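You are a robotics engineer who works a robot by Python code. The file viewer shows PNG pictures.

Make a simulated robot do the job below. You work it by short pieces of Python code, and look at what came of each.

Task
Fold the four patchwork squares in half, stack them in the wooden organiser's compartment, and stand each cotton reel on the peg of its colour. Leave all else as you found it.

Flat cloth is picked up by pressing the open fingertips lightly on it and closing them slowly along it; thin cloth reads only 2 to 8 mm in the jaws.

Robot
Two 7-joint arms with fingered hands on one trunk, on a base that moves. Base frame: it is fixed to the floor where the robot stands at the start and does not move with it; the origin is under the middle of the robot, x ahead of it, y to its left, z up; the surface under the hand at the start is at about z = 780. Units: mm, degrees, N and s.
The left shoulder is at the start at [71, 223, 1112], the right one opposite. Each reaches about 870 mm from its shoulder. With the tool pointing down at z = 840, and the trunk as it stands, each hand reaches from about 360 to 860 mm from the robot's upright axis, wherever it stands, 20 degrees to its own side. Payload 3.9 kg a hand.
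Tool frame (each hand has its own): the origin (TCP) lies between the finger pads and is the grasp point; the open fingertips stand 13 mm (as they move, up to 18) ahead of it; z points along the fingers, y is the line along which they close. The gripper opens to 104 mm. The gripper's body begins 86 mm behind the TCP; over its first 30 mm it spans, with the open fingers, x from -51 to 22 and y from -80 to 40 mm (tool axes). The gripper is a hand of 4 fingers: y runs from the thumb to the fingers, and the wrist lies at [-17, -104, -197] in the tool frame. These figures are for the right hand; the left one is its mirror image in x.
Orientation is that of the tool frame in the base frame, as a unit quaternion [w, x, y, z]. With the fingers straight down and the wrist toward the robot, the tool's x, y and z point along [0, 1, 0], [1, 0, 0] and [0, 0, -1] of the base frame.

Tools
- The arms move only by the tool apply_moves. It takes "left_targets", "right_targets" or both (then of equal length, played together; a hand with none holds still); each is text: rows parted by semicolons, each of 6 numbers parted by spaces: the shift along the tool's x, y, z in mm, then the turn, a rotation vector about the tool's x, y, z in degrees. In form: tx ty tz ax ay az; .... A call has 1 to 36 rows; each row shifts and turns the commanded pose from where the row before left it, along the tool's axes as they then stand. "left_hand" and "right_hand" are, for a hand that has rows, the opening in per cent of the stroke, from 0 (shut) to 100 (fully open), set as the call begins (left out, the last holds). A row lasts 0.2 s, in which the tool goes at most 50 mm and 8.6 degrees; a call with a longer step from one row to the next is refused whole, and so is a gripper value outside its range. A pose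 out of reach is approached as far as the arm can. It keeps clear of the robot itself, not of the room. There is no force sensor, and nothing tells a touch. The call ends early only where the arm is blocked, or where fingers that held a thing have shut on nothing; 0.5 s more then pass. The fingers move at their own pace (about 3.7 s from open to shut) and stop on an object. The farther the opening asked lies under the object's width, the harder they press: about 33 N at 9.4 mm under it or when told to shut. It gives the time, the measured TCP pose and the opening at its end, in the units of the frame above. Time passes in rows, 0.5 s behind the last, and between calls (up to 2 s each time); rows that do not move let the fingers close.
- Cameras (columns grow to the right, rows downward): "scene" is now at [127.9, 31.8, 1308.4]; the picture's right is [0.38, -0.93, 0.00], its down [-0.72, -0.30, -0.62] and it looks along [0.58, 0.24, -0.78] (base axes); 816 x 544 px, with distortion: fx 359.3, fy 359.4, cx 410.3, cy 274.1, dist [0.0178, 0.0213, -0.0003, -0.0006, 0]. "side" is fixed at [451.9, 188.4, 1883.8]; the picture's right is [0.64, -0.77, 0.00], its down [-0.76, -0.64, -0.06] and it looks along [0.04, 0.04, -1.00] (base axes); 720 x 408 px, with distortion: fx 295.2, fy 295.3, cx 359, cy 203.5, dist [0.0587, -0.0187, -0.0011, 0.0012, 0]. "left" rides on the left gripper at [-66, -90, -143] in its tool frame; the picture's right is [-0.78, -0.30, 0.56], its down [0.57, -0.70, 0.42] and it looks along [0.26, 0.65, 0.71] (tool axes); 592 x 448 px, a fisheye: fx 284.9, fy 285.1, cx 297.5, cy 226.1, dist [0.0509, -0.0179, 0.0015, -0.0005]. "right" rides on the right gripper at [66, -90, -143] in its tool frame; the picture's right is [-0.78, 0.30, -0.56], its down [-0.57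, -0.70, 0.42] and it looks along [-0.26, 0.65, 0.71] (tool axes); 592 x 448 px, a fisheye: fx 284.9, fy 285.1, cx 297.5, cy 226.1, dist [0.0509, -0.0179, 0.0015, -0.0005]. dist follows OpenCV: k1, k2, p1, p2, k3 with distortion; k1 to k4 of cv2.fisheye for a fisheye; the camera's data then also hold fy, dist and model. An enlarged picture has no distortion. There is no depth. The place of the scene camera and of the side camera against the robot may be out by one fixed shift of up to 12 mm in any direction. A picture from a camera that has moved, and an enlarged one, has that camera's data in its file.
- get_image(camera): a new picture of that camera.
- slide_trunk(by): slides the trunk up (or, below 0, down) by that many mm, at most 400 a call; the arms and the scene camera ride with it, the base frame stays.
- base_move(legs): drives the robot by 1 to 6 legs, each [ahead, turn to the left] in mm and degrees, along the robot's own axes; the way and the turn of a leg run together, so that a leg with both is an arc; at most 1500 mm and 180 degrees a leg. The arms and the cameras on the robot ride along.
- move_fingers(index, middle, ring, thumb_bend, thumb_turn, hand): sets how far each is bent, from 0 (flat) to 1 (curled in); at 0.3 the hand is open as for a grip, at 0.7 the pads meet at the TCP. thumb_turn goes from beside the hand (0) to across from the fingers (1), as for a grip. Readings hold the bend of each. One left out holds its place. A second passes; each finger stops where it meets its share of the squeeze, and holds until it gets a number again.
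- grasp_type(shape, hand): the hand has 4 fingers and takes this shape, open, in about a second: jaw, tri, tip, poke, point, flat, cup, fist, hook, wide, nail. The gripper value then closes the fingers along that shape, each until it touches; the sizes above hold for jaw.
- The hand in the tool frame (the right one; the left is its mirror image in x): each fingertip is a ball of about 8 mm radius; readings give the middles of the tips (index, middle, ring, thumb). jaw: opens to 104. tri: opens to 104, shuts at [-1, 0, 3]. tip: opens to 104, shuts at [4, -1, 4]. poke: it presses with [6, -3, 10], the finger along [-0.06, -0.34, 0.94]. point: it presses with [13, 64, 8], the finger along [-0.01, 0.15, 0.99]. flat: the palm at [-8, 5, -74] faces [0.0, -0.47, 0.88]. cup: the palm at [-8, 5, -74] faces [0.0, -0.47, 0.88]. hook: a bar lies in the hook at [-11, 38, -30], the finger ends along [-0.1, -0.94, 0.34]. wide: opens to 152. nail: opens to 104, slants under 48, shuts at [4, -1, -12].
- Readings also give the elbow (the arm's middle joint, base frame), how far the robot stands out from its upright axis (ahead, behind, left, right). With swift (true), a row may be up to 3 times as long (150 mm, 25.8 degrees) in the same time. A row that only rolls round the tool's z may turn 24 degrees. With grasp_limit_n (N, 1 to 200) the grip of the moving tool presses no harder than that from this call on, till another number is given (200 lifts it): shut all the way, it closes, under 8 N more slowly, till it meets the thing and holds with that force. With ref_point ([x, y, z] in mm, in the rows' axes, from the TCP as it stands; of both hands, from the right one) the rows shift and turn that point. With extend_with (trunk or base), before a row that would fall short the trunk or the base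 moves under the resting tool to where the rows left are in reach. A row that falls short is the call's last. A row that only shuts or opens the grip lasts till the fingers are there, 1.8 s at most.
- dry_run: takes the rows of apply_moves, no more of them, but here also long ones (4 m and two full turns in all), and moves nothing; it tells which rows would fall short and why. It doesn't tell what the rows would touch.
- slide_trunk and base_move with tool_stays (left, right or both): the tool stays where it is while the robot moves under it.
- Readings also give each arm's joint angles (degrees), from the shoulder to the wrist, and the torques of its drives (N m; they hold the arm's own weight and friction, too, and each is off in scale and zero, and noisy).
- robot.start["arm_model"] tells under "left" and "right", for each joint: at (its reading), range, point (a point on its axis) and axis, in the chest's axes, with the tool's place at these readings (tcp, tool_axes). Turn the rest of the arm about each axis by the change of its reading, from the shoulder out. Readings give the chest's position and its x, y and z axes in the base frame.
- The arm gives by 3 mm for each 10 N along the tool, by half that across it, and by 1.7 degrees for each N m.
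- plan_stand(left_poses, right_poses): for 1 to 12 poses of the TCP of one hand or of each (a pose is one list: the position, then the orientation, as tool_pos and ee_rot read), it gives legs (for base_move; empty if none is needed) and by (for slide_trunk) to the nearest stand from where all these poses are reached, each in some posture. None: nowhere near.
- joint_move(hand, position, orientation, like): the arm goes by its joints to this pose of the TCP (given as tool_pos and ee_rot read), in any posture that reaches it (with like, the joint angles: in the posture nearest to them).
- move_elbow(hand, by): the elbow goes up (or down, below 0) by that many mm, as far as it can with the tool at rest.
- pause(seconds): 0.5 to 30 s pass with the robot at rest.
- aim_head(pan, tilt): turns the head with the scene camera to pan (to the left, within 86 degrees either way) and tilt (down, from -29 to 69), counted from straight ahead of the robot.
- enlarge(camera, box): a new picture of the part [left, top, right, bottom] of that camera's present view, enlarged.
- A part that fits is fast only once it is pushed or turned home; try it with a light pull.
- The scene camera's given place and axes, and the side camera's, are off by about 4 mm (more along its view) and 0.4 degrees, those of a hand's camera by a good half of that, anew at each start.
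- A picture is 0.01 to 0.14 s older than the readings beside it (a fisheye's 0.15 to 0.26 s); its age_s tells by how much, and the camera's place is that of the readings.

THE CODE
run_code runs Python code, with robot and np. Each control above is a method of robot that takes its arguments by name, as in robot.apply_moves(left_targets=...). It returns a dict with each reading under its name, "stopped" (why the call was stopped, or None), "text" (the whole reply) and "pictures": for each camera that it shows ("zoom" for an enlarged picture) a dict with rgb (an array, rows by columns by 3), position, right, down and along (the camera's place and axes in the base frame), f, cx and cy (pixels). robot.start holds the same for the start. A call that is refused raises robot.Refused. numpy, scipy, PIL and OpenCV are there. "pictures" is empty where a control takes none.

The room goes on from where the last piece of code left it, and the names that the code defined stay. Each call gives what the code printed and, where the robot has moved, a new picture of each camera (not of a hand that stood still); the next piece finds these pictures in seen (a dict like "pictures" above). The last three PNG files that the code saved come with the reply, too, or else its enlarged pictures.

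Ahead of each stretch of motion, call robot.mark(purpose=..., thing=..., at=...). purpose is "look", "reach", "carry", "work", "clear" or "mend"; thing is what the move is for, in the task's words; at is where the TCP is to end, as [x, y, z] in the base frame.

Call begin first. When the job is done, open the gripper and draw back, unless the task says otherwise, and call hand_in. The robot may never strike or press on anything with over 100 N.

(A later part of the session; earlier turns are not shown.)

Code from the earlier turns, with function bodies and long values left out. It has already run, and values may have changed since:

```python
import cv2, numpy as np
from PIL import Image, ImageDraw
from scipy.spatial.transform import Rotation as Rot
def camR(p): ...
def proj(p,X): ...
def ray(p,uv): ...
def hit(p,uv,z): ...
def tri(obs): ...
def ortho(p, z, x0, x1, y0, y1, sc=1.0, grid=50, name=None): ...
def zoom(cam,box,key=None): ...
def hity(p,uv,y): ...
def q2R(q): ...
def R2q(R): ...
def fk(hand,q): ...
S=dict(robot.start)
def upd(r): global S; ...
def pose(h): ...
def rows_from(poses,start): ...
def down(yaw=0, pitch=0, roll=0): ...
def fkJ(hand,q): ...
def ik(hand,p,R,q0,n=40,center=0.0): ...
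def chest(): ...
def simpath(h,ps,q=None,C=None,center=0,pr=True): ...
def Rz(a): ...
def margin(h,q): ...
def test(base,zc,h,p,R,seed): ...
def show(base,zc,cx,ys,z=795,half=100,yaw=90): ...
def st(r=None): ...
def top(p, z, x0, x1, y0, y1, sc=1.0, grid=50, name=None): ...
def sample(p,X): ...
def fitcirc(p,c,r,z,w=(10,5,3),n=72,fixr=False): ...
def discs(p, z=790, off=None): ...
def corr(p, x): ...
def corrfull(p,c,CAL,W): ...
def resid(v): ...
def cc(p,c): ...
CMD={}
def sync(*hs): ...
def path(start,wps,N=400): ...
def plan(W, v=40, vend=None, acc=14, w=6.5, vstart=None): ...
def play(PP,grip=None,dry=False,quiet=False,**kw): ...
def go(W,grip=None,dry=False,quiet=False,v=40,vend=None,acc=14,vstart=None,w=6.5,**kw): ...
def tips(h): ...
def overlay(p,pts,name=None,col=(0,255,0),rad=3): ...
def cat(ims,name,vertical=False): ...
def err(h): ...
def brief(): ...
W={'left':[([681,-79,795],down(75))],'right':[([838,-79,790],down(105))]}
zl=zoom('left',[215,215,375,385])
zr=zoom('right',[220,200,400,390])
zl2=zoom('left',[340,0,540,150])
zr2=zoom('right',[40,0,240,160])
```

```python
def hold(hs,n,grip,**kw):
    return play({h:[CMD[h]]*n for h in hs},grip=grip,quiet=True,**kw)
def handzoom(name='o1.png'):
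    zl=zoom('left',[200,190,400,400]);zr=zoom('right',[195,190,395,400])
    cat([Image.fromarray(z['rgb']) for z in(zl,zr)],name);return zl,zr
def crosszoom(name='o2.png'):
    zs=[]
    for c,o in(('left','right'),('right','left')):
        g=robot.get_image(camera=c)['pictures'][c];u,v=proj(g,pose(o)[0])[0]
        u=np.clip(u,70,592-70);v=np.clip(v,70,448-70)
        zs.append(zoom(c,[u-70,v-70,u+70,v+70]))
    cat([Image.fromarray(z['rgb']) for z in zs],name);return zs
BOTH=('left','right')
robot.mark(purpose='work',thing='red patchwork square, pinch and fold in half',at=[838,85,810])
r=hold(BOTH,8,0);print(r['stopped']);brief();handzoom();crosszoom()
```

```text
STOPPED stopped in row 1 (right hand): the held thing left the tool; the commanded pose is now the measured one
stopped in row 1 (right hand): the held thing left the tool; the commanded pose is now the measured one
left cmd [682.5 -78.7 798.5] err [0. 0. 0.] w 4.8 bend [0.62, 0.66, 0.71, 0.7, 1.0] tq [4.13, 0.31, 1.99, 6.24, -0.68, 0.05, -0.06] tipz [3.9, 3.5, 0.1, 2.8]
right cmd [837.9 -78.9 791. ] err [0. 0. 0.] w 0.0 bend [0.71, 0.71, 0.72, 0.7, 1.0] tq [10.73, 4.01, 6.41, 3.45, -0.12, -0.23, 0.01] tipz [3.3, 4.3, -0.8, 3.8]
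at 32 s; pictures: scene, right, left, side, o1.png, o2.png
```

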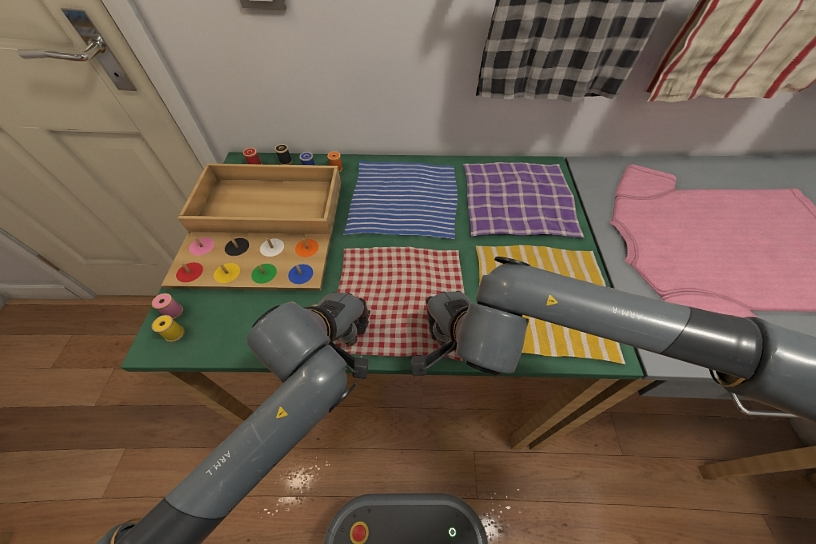

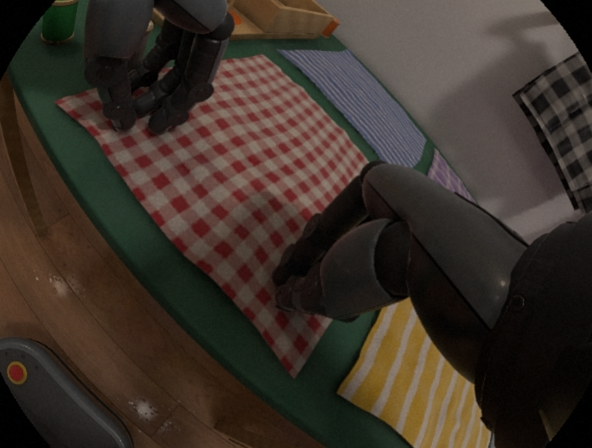

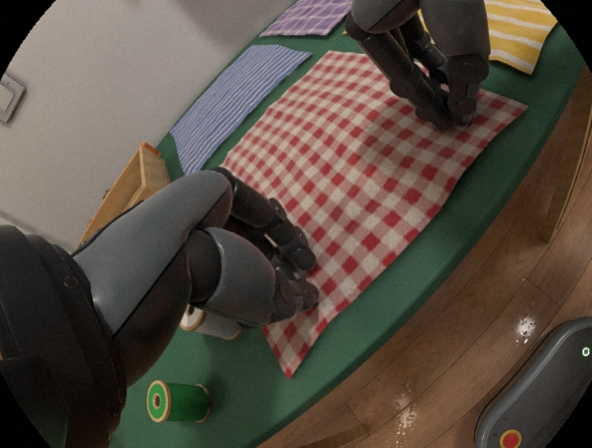

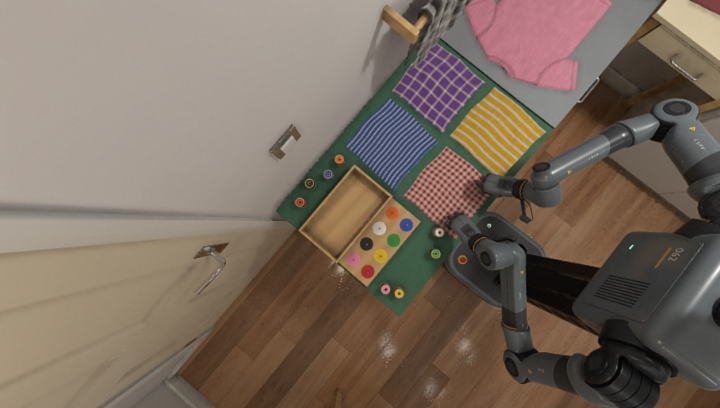

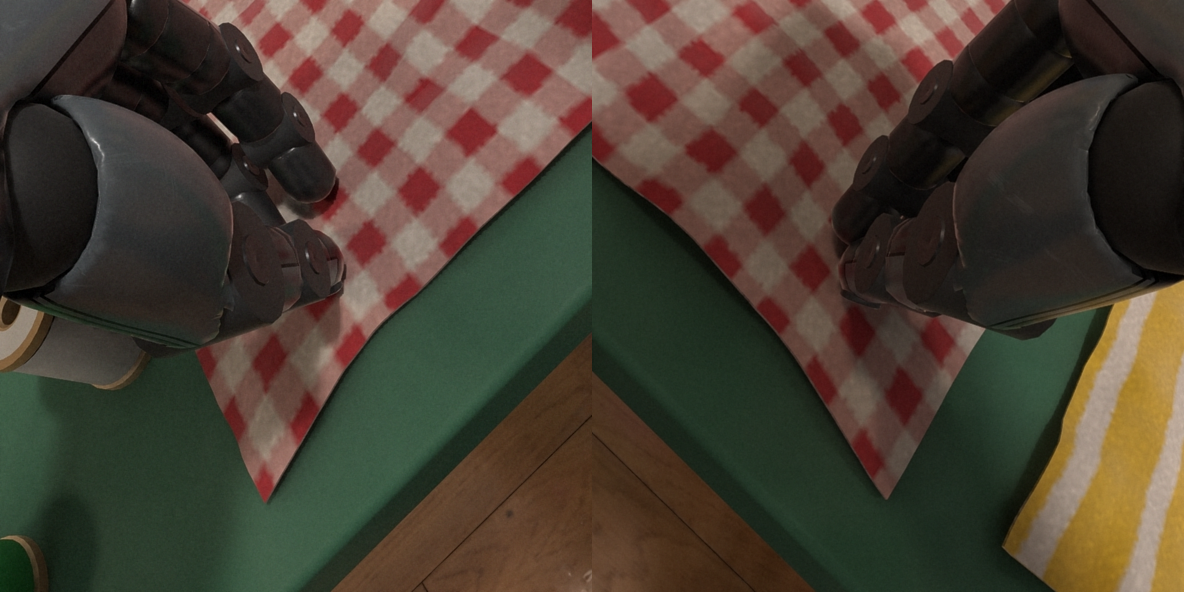

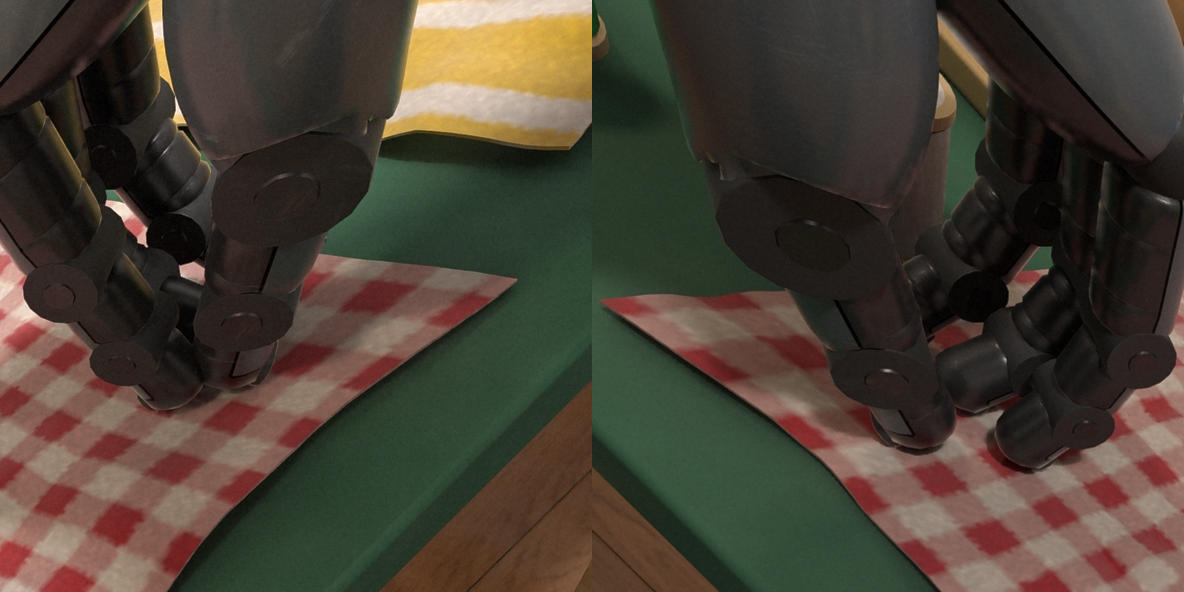

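```python
P5=dict(seen)
W={h:[(CMD[h][0]+[0,5,18],CMD[h][1])] for h in BOTH}
r=go(W,v=6,quiet=True);brief();handzoom();crosszoom()
```

```text
left cmd [682.5 -73.7 816.5] err [-0.3 -0.6 -1.9] w 1.0 bend [0.64, 0.7, 0.71, 0.68, 1.0] tq [5.85, 0.36, 2.82, 8.19, -1.16, 0.61, 0.0] tipz [5.0, 5.1, 0.3, 0.9]
right cmd [837.9 -73.9 809. ] err [-0.1 -0.4 -1. ] w 0.0 bend [0.7, 0.71, 0.71, 0.7, 1.0] tq [10.93, 3.84, 6.16, 4.17, 0.12, -0.37, 0.01] tipz [3.8, 4.0, -0.5, 1.7]
at 34 s; pictures: scene, right, left, side, o1.png, o2.png
```

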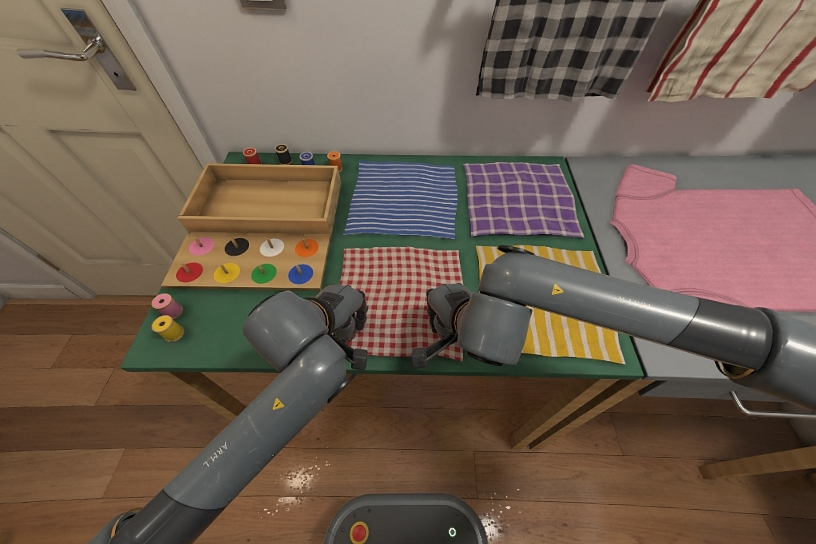

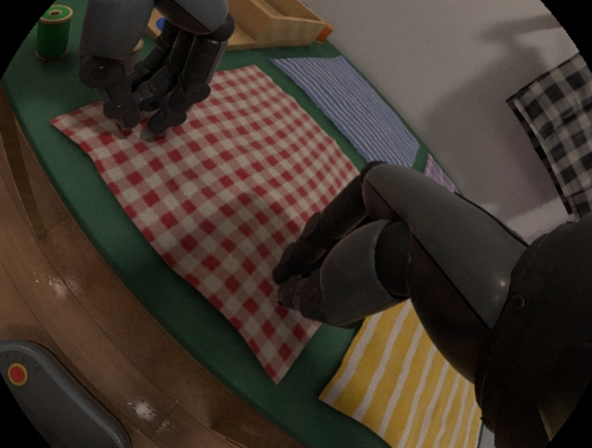

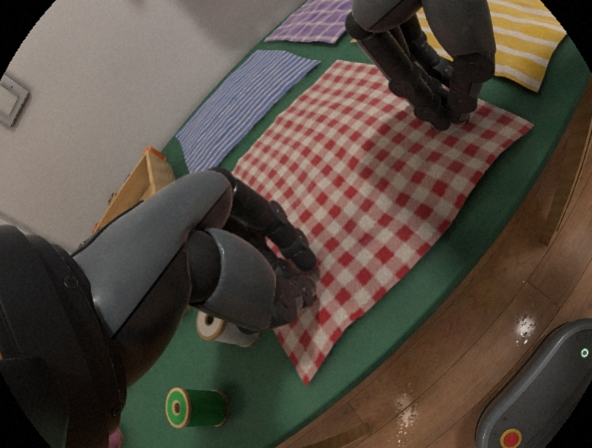

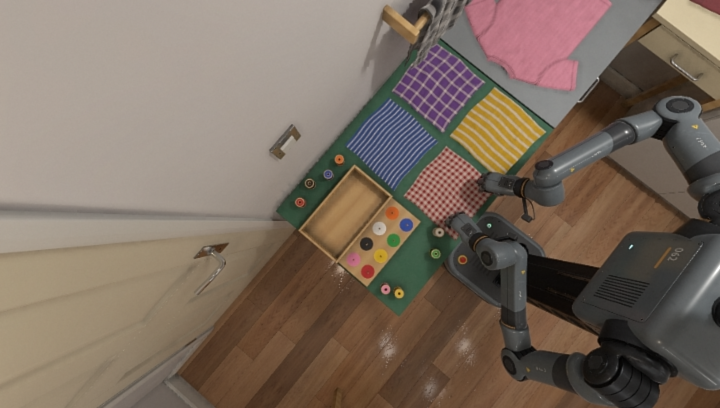

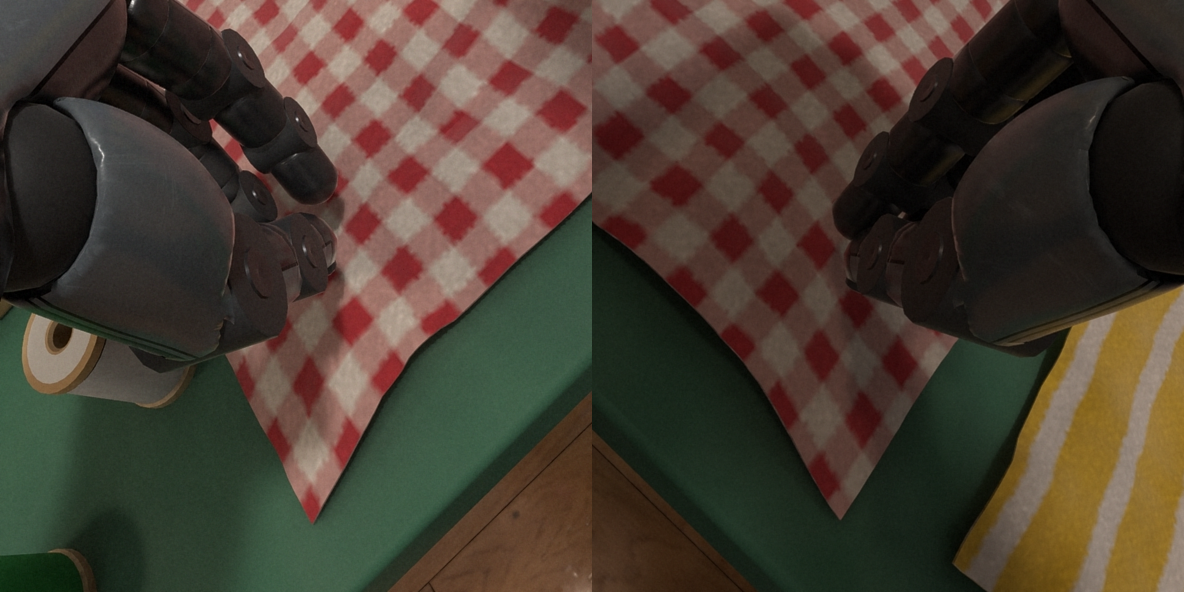

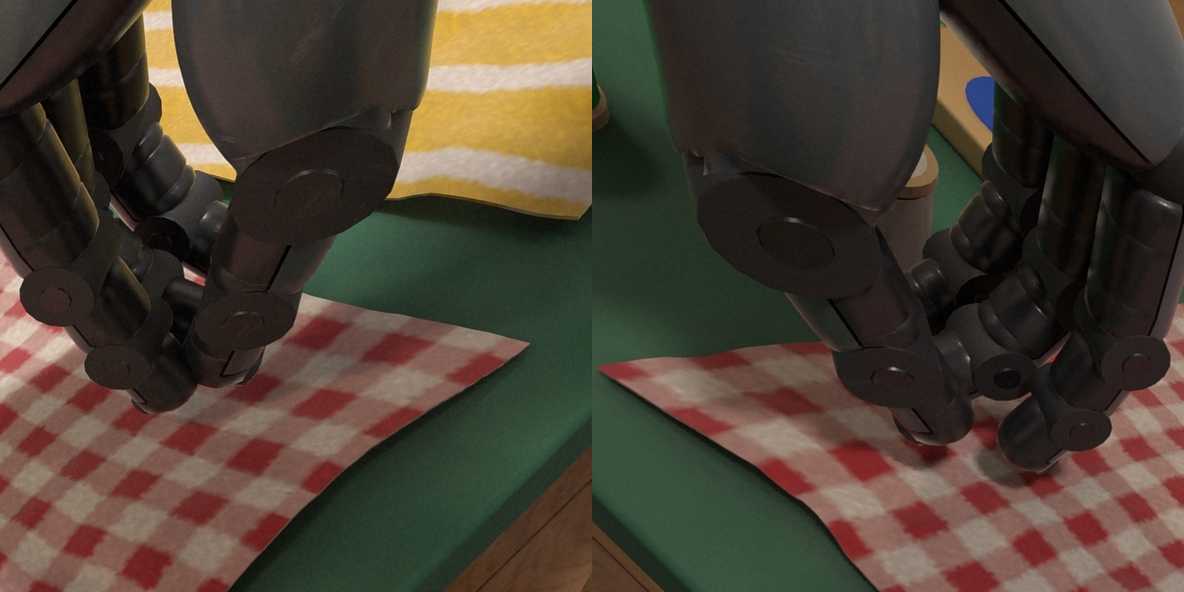

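```python
P6=dict(seen)
cat([top(cc(P[c],c),780,600,910,-150,30,1.9) for P in(P5,P6) for c in('left',)],'o1.png')
cat([top(cc(P[c],c),780,600,910,-150,30,1.9) for P in(P5,P6) for c in('right',)],'o2.png')
```

```text
at 34 s; pictures: o1.png, o2.png
```

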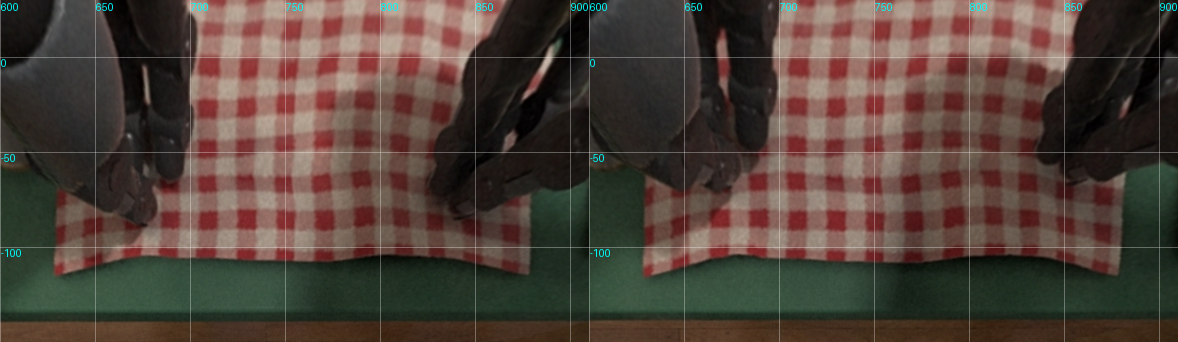

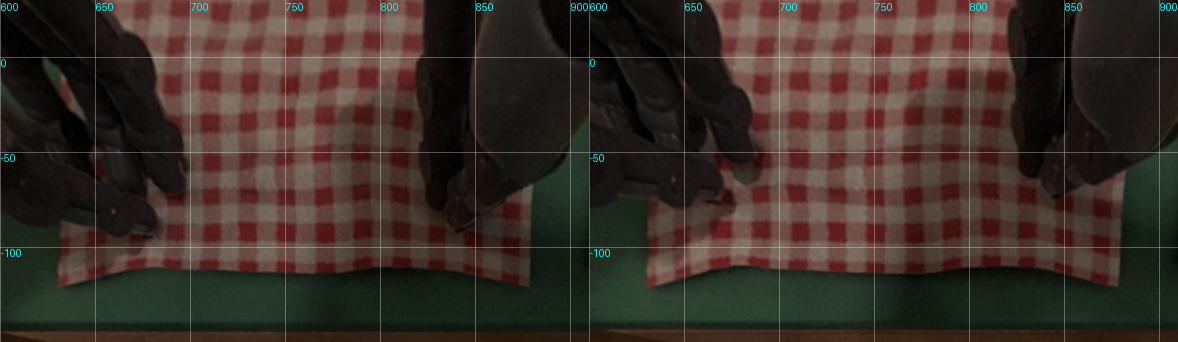

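```python
robot.mark(purpose='mend',thing='red patchwork square, new pinch on its middle line',at=[832,15,790])
W={'left':[([683,-30,828],down(79)),([683,15,812],down(82))],'right':[([835,-30,820],down(101)),([832,15,804],down(98))]}
r=go(W,grip=78,v=10,quiet=True);brief()
P7=dict(seen) if False else None
pl=robot.get_image(camera='left')['pictures']['left'];pr=robot.get_image(camera='right')['pictures']['right']
def topmark(p,z,x0,x1,y0,y1,sc,pts):
    im=top(p,z,x0,x1,y0,y1,sc);d=ImageDraw.Draw(im)
    for q in pts:
        u=(q[0]-x0)*sc;v=(y1-q[1])*sc;d.ellipse([u-4,v-4,u+4,v+4],outline=(0,255,0))
    return im
T=np.r_[tips('left'),tips('right')];print(T)
cat([topmark(cc(pl,'left'),780,590,920,-150,170,1.8,T),topmark(cc(pr,'right'),780,590,920,-150,170,1.8,T)],'o1.png')
```

```text
left cmd [683.  15. 812.] err [-0.8 -0.9 -2.2] w 80.6 bend [0.38, 0.39, 0.39, 0.4, 0.98] tq [9.06, 0.04, 3.28, 8.17, -1.27, 0.65, 0.0] tipz [4.4, 4.2, 0.7, 2.8]
right cmd [832.  15. 804.] err [-0.4 -0.7 -1.1] w 81.6 bend [0.38, 0.39, 0.39, 0.39, 0.99] tq [14.13, 4.3, 7.63, 4.3, 0.28, -0.44, 0.04] tipz [3.3, 3.8, -0.2, 3.8]
[[699.7  60.1 805.3]
 [678.9  62.4 805.5]
 [655.   66.2 808.9]
 [675.5 -35.8 807.1]
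 [813.7  60.3 799.6]
 [835.7  63.5 799.1]
 [859.   66.4 803.2]
 [839.2 -35.  799.1]]
at 36 s; pictures: scene, right, left, side, o1.png
```

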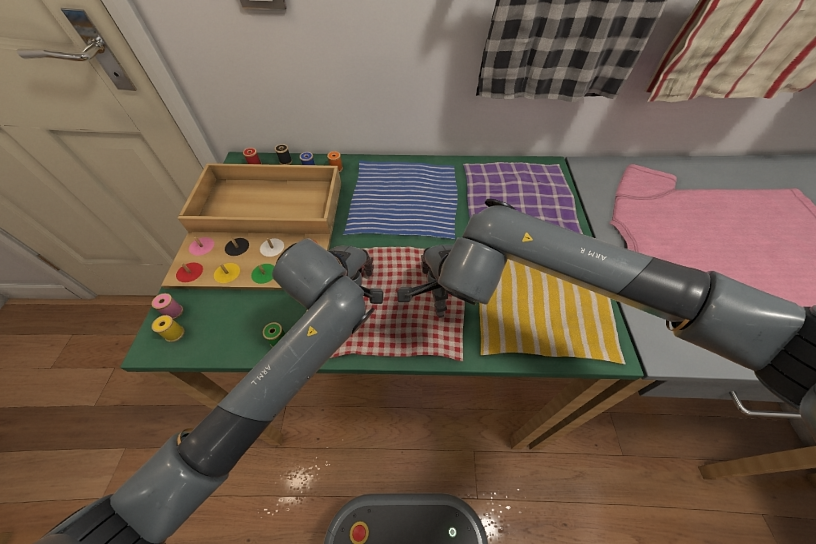

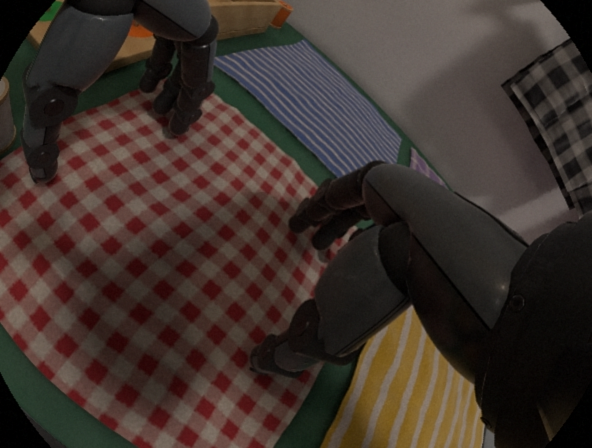

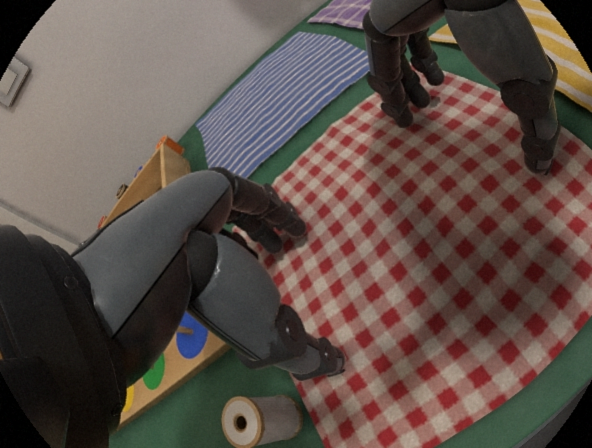

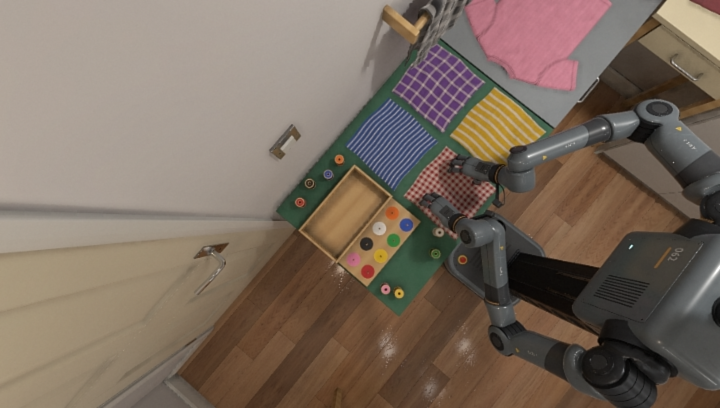

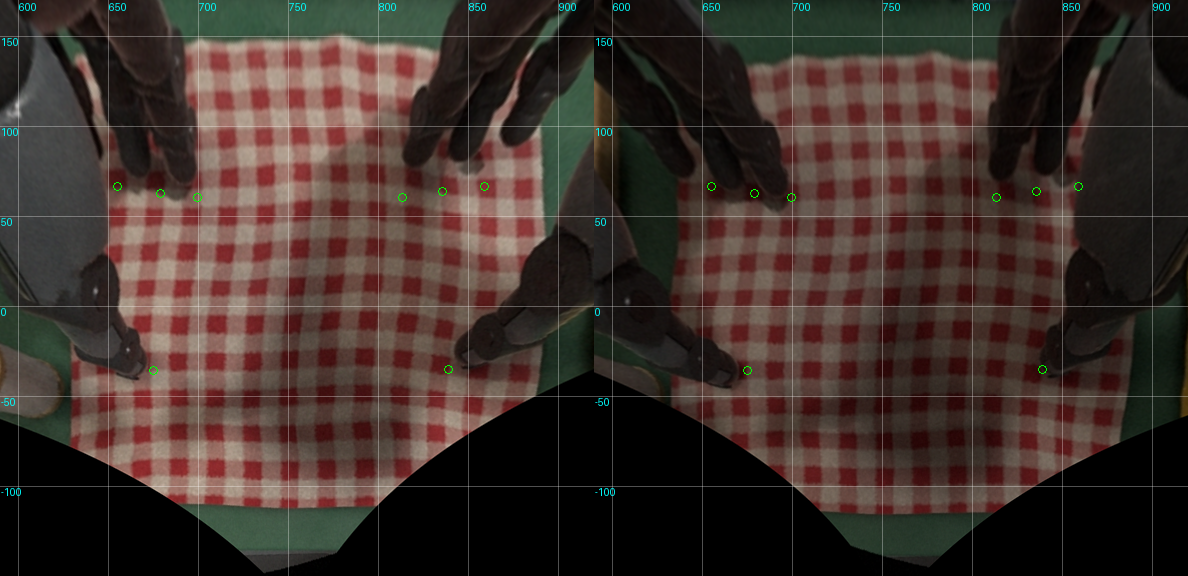

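```python
W={'left':[([685,19,796.5],down(82,-0.7))],'right':[([833,12.5,787.5],down(98))]}
r=go(W,v=6,vend=2,acc=3,quiet=True);brief()
```

```text
left cmd [685.   19.  796.5] err [-1.   0.   2.8] w 79.7 bend [0.38, 0.41, 0.39, 0.4, 0.98] tq [6.39, -0.13, 1.56, 5.03, -0.19, 0.27, -0.02] tipz [4.4, 2.3, 0.7, 2.8]
right cmd [833.   12.5 787.5] err [-0.6 -0.9  1.5] w 81.6 bend [0.38, 0.38, 0.39, 0.39, 0.99] tq [11.25, 4.19, 5.7, 3.23, 0.5, 0.04, 0.0] tipz [3.3, 3.9, -0.2, 3.8]
at 38 s; pictures: scene, right, left, side
```

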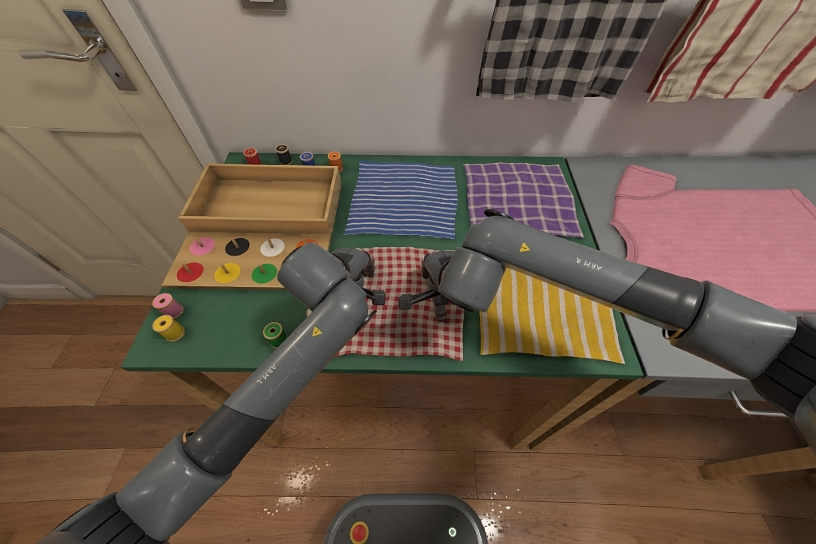

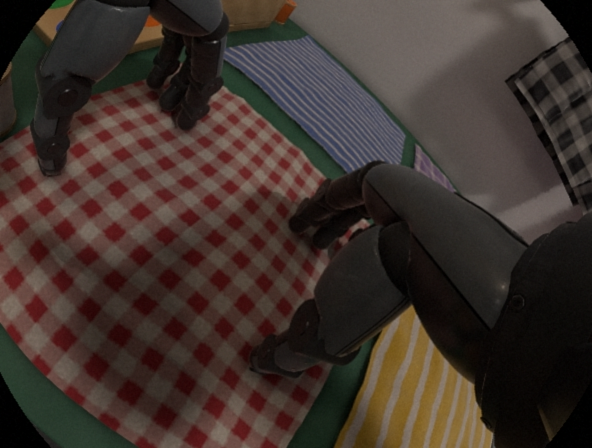

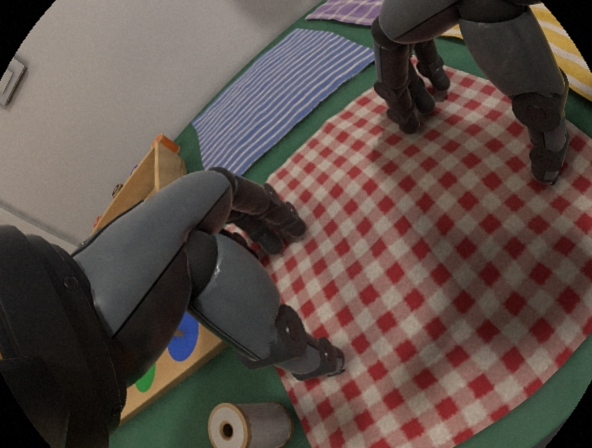

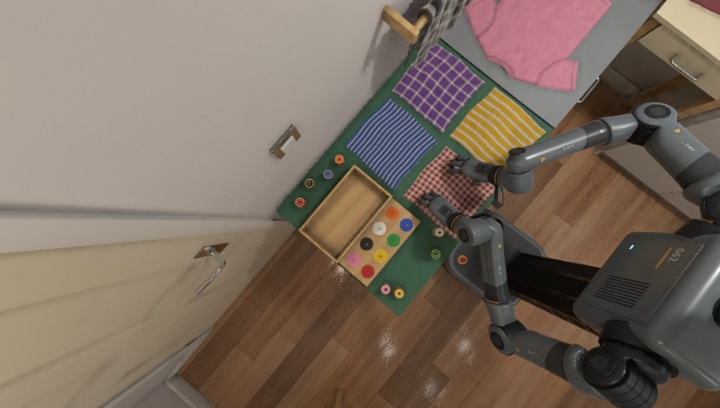

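```python
def cross2():
    a=zoom('left',[365,60,585,220]);b=zoom('right',[15,50,235,210]);return [Image.fromarray(z['rgb']) for z in(a,b)]
i0=cross2()
P8=dict(seen)
robot.mark(purpose='work',thing='red patchwork square, pinch its middle line',at=[833,12.5,789])
r=hold(BOTH,1,58,grasp_limit_n=200);brief()
i1=cross2();cat(i0,'o1.png');cat(i1,'o2.png')
```

```text
STOPPED stopped in row 1 (right hand): the held thing left the tool; the commanded pose is now the measured one
left cmd [684.7  21.7 800.2] err [0. 0. 0.] w 60.8 bend [0.46, 0.47, 0.47, 0.47, 1.0] tq [9.33, -0.34, 3.0, 7.15, -0.75, 0.28, -0.08] tipz [4.0, 4.3, 0.9, 3.4]
right cmd [832.7  13.8 789.4] err [0. 0. 0.] w 67.2 bend [0.47, 0.46, 0.47, 0.42, 0.99] tq [12.95, 4.2, 6.74, 4.73, 0.09, -0.44, 0.1] tipz [4.4, 3.6, 0.1, 3.3]
at 41 s; pictures: scene, right, left, side, o1.png, o2.png
```

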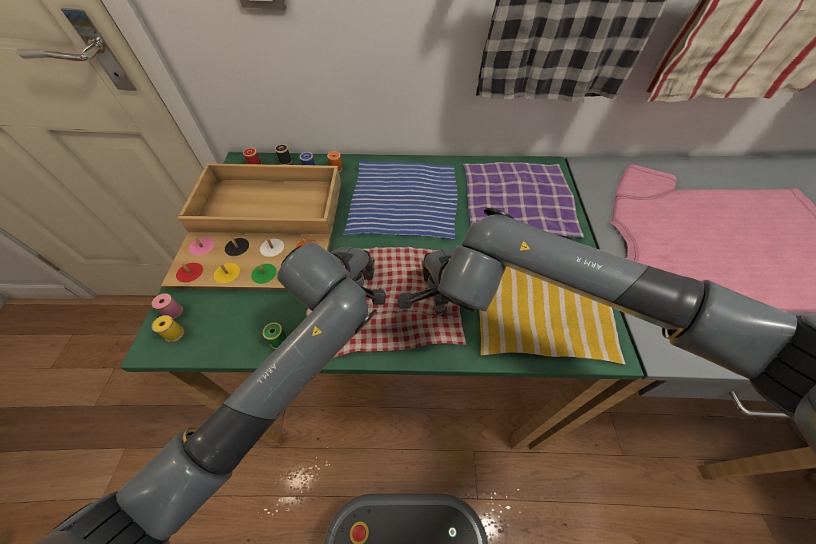

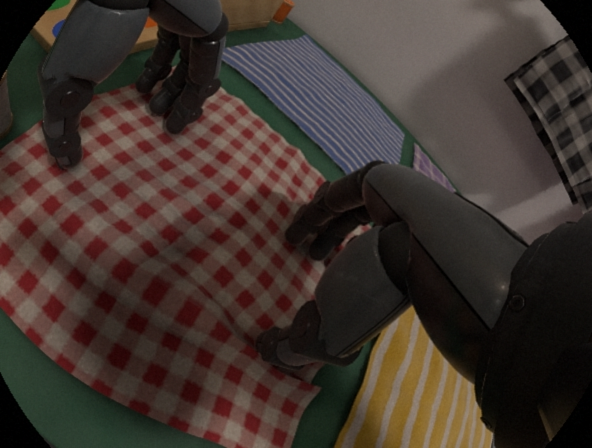

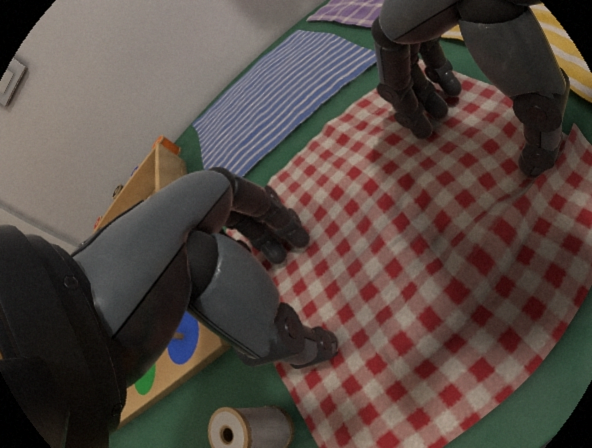

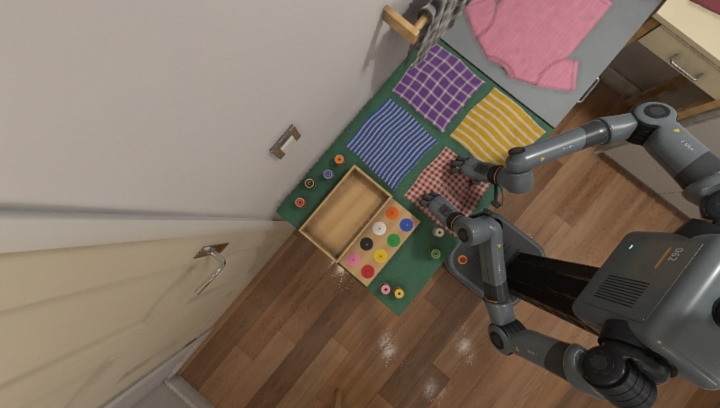

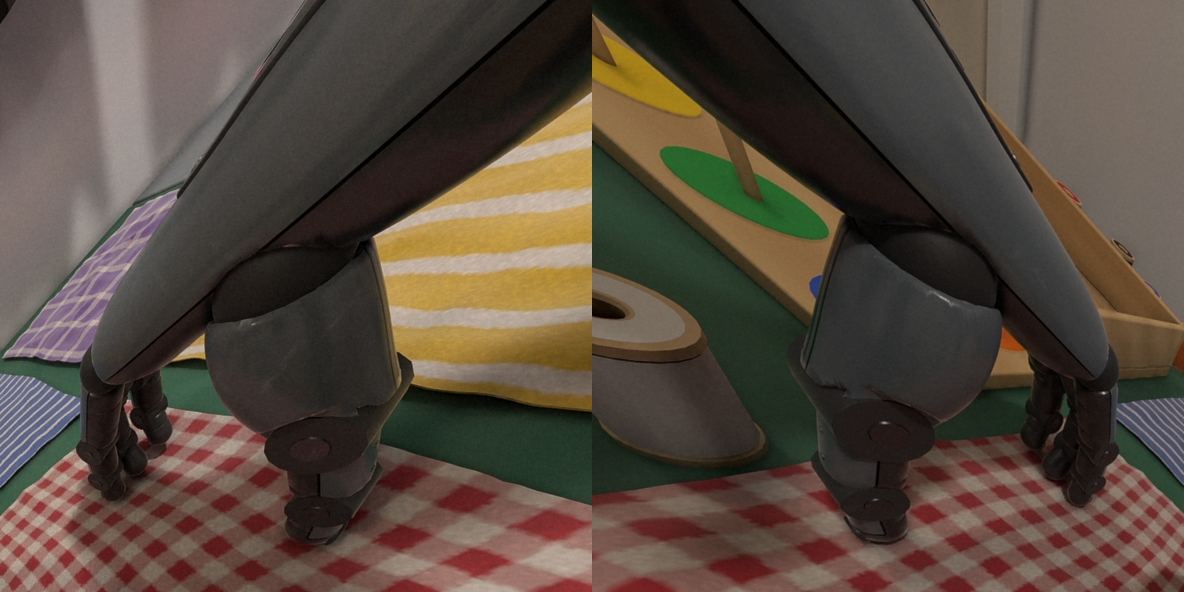

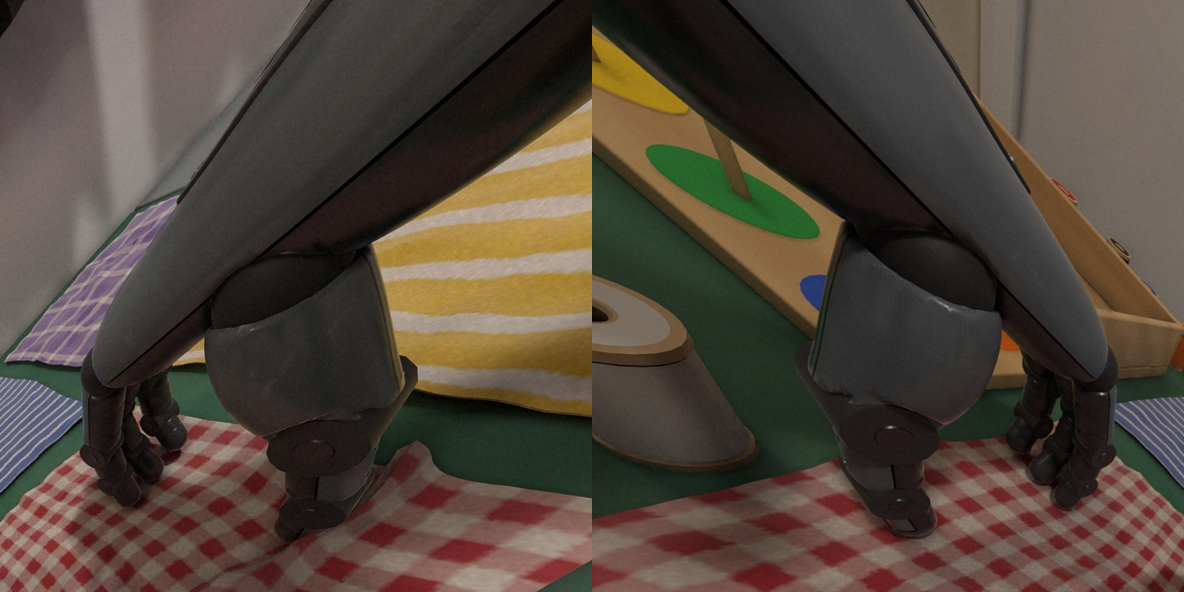

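```python
P9=dict(seen)
print(r['text'][:600])
a=zoom('right',[150,240,350,440]);b=zoom('left',[440,90,592,290])
cat([Image.fromarray(z['rgb']) for z in(a,b)],'o1.png')
cat([top(cc(P[c],c),780,590,920,-150,170,1.8) for P in(P8,P9) for c in('right',)],'o2.png')
cat([top(cc(P[c],c),780,590,920,-150,170,1.8) for P in(P8,P9) for c in('left',)],'o3.png')
```

```text
clock: 40.0
left_tool_pos: [684.7, 21.7, 800.2]
left_ee_rot: [0.002, 0.07, 0.998, 0.005]
left_width: 60.8
left_shape: jaw
left_bend: [0.46, 0.47, 0.47, 0.47, 1.0]
left_fingertips: [[-9.9, 37.4, 4.0], [11.1, 37.7, 4.3], [33.8, 36.6, 0.9], [-0.1, -39.4, 3.4]]
left_joint angles: [7.9, 17.9, -35.9, 107.8, -0.8, -70.8, 34.1]
left_joint torques: [9.33, -0.34, 3.0, 7.15, -0.75, 0.28, -0.08]
left_elbow: [485.1, -378.0, 927.9]
right_tool_pos: [832.7, 13.8, 789.4]
right_ee_rot: [0.0, -0.07, 0.998, 0.004]
right_width: 67.2
right_shape: jaw
right_bend: [0.47, 0.46, 0.47, 0.42, 0.99]
right_fingertips: [[9.
at 41 s; pictures: o1.png, o2.png, o3.png
```

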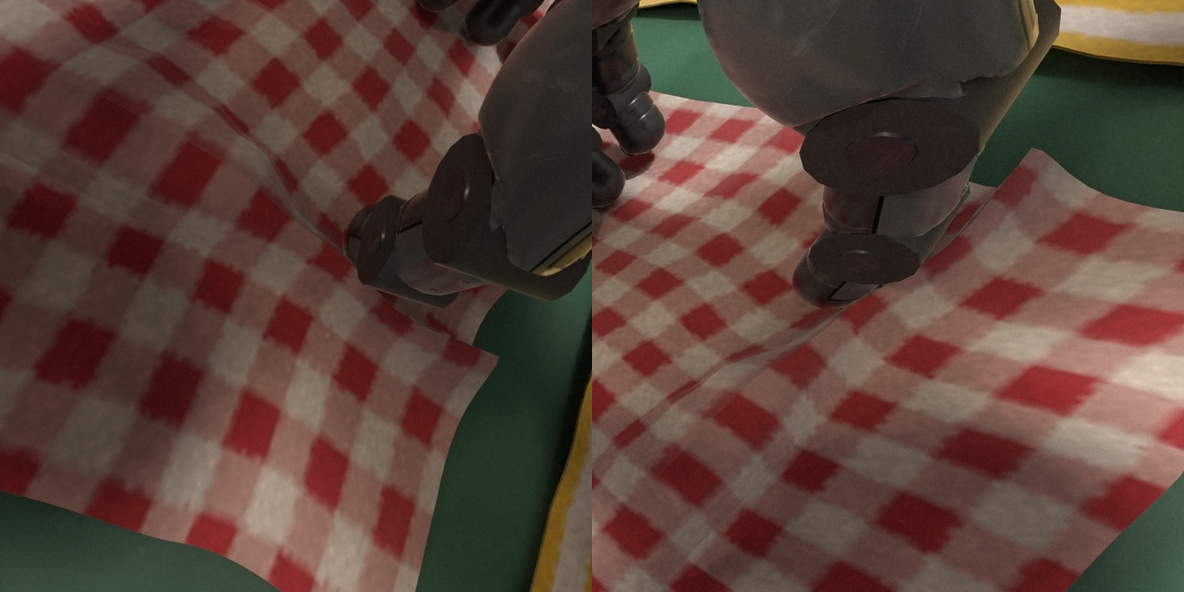

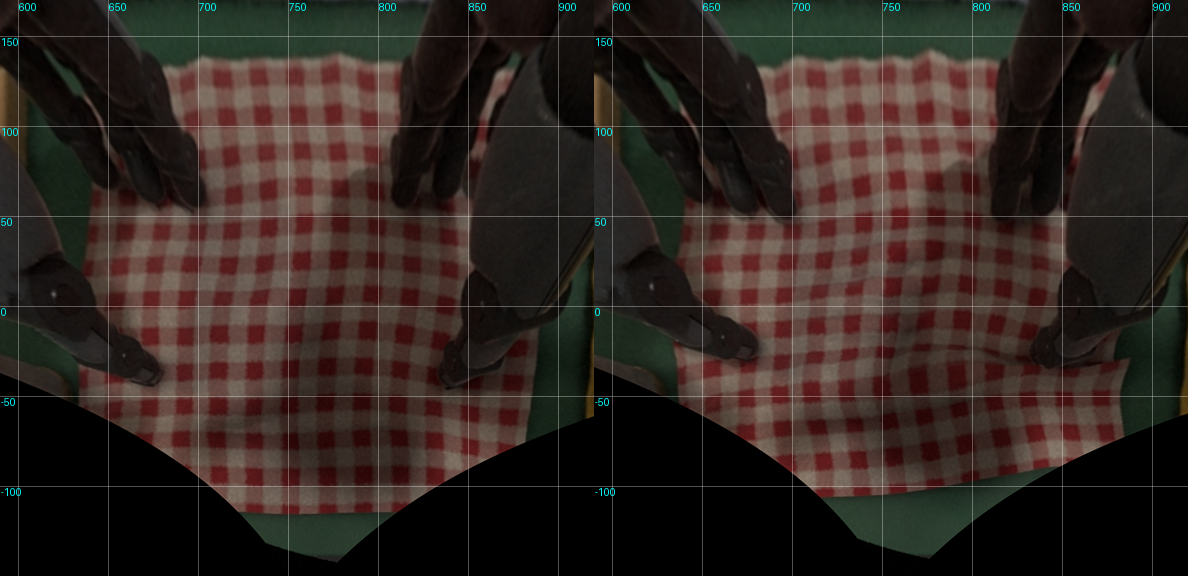

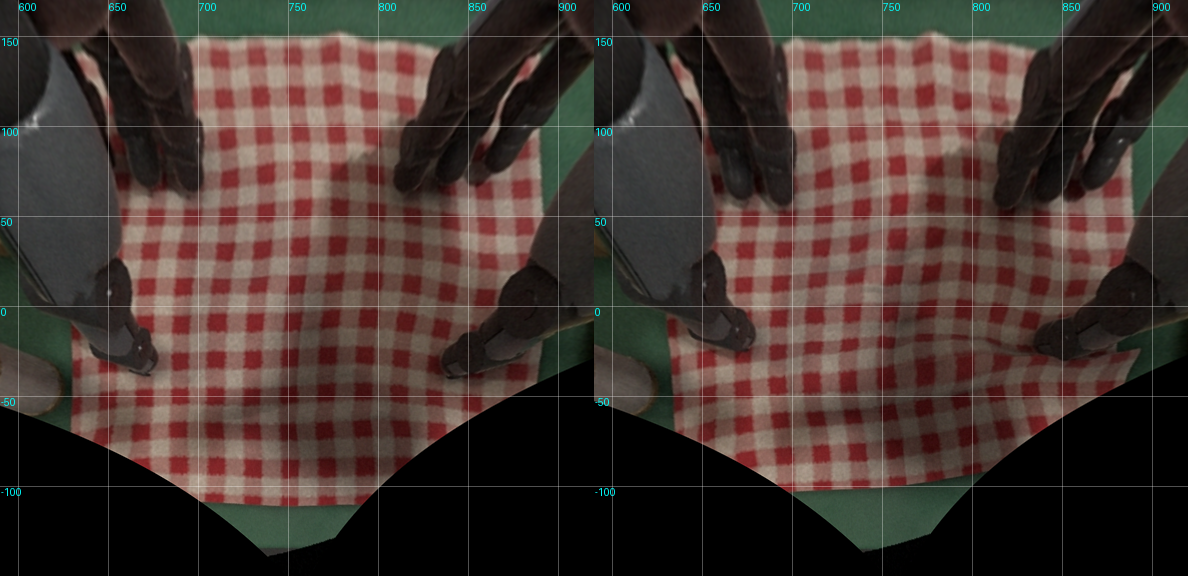

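```python
def snap(cams=('left','right')): return {c:robot.get_image(camera=c)['pictures'][c] for c in cams}
def creep(T,g,n=1,**kw):
    # close a step while the commanded pose stays pressed
    PP={h:[T[h]]*n for h in T};r=play(PP,grip=g,quiet=True,**kw)
    print('g',g,'t',S['clock'],*['| %s z %.1f w %.1f b %s tq6 %.2f'%(h[0],pose(h)[0][2],S[h+'_width'],S[h+'_bend'][:4],S[h+'_joint torques'][5]) for h in T])
    return r
T={'left':(np.array([685,20,795.]),down(82,-0.7)),'right':(np.array([833,13,785.5]),down(98,-0.7))}
log=[]
for g in (54,49,44,39):
    r=creep(T,g);log.append(r['pictures'] if 'left' in r['pictures'] and 'right' in r['pictures'] else snap())
cat([top(cc(P['right'],'right'),780,620,900,-120,150,1.4) for P in log],'o1.png')
cat([top(cc(P['left'],'left'),780,620,900,-120,150,1.4) for P in log],'o2.png')
cat(cross2(),'o3.png')
```

```text
g 54 t 41.3 | l z 799.8 w 54.1 b [0.48, 0.48, 0.51, 0.5] tq6 -0.71 | r z 789.7 w 52.5 b [0.5, 0.49, 0.52, 0.5] tq6 0.01
g 49 t 43.0 | l z 799.7 w 52.5 b [0.48, 0.51, 0.51, 0.5] tq6 -0.87 | r z 789.5 w 53.8 b [0.49, 0.51, 0.5, 0.49] tq6 0.09
g 44 t 44.0 | l z 799.8 w 47.4 b [0.53, 0.5, 0.52, 0.52] tq6 -0.58 | r z 788.7 w 29.4 b [0.6, 0.61, 0.6, 0.62] tq6 0.43
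STOPPED stopped in row 1 (left hand): the held thing left the tool; the commanded pose is now the measured one
g 39 t 46.0 | l z 800.3 w 40.3 b [0.52, 0.54, 0.55, 0.55] tq6 0.50 | r z 789.1 w 36.2 b [0.61, 0.57, 0.58, 0.58] tq6 -0.48
at 47 s; pictures: scene, right, left, side, o1.png, o2.png, o3.png
```

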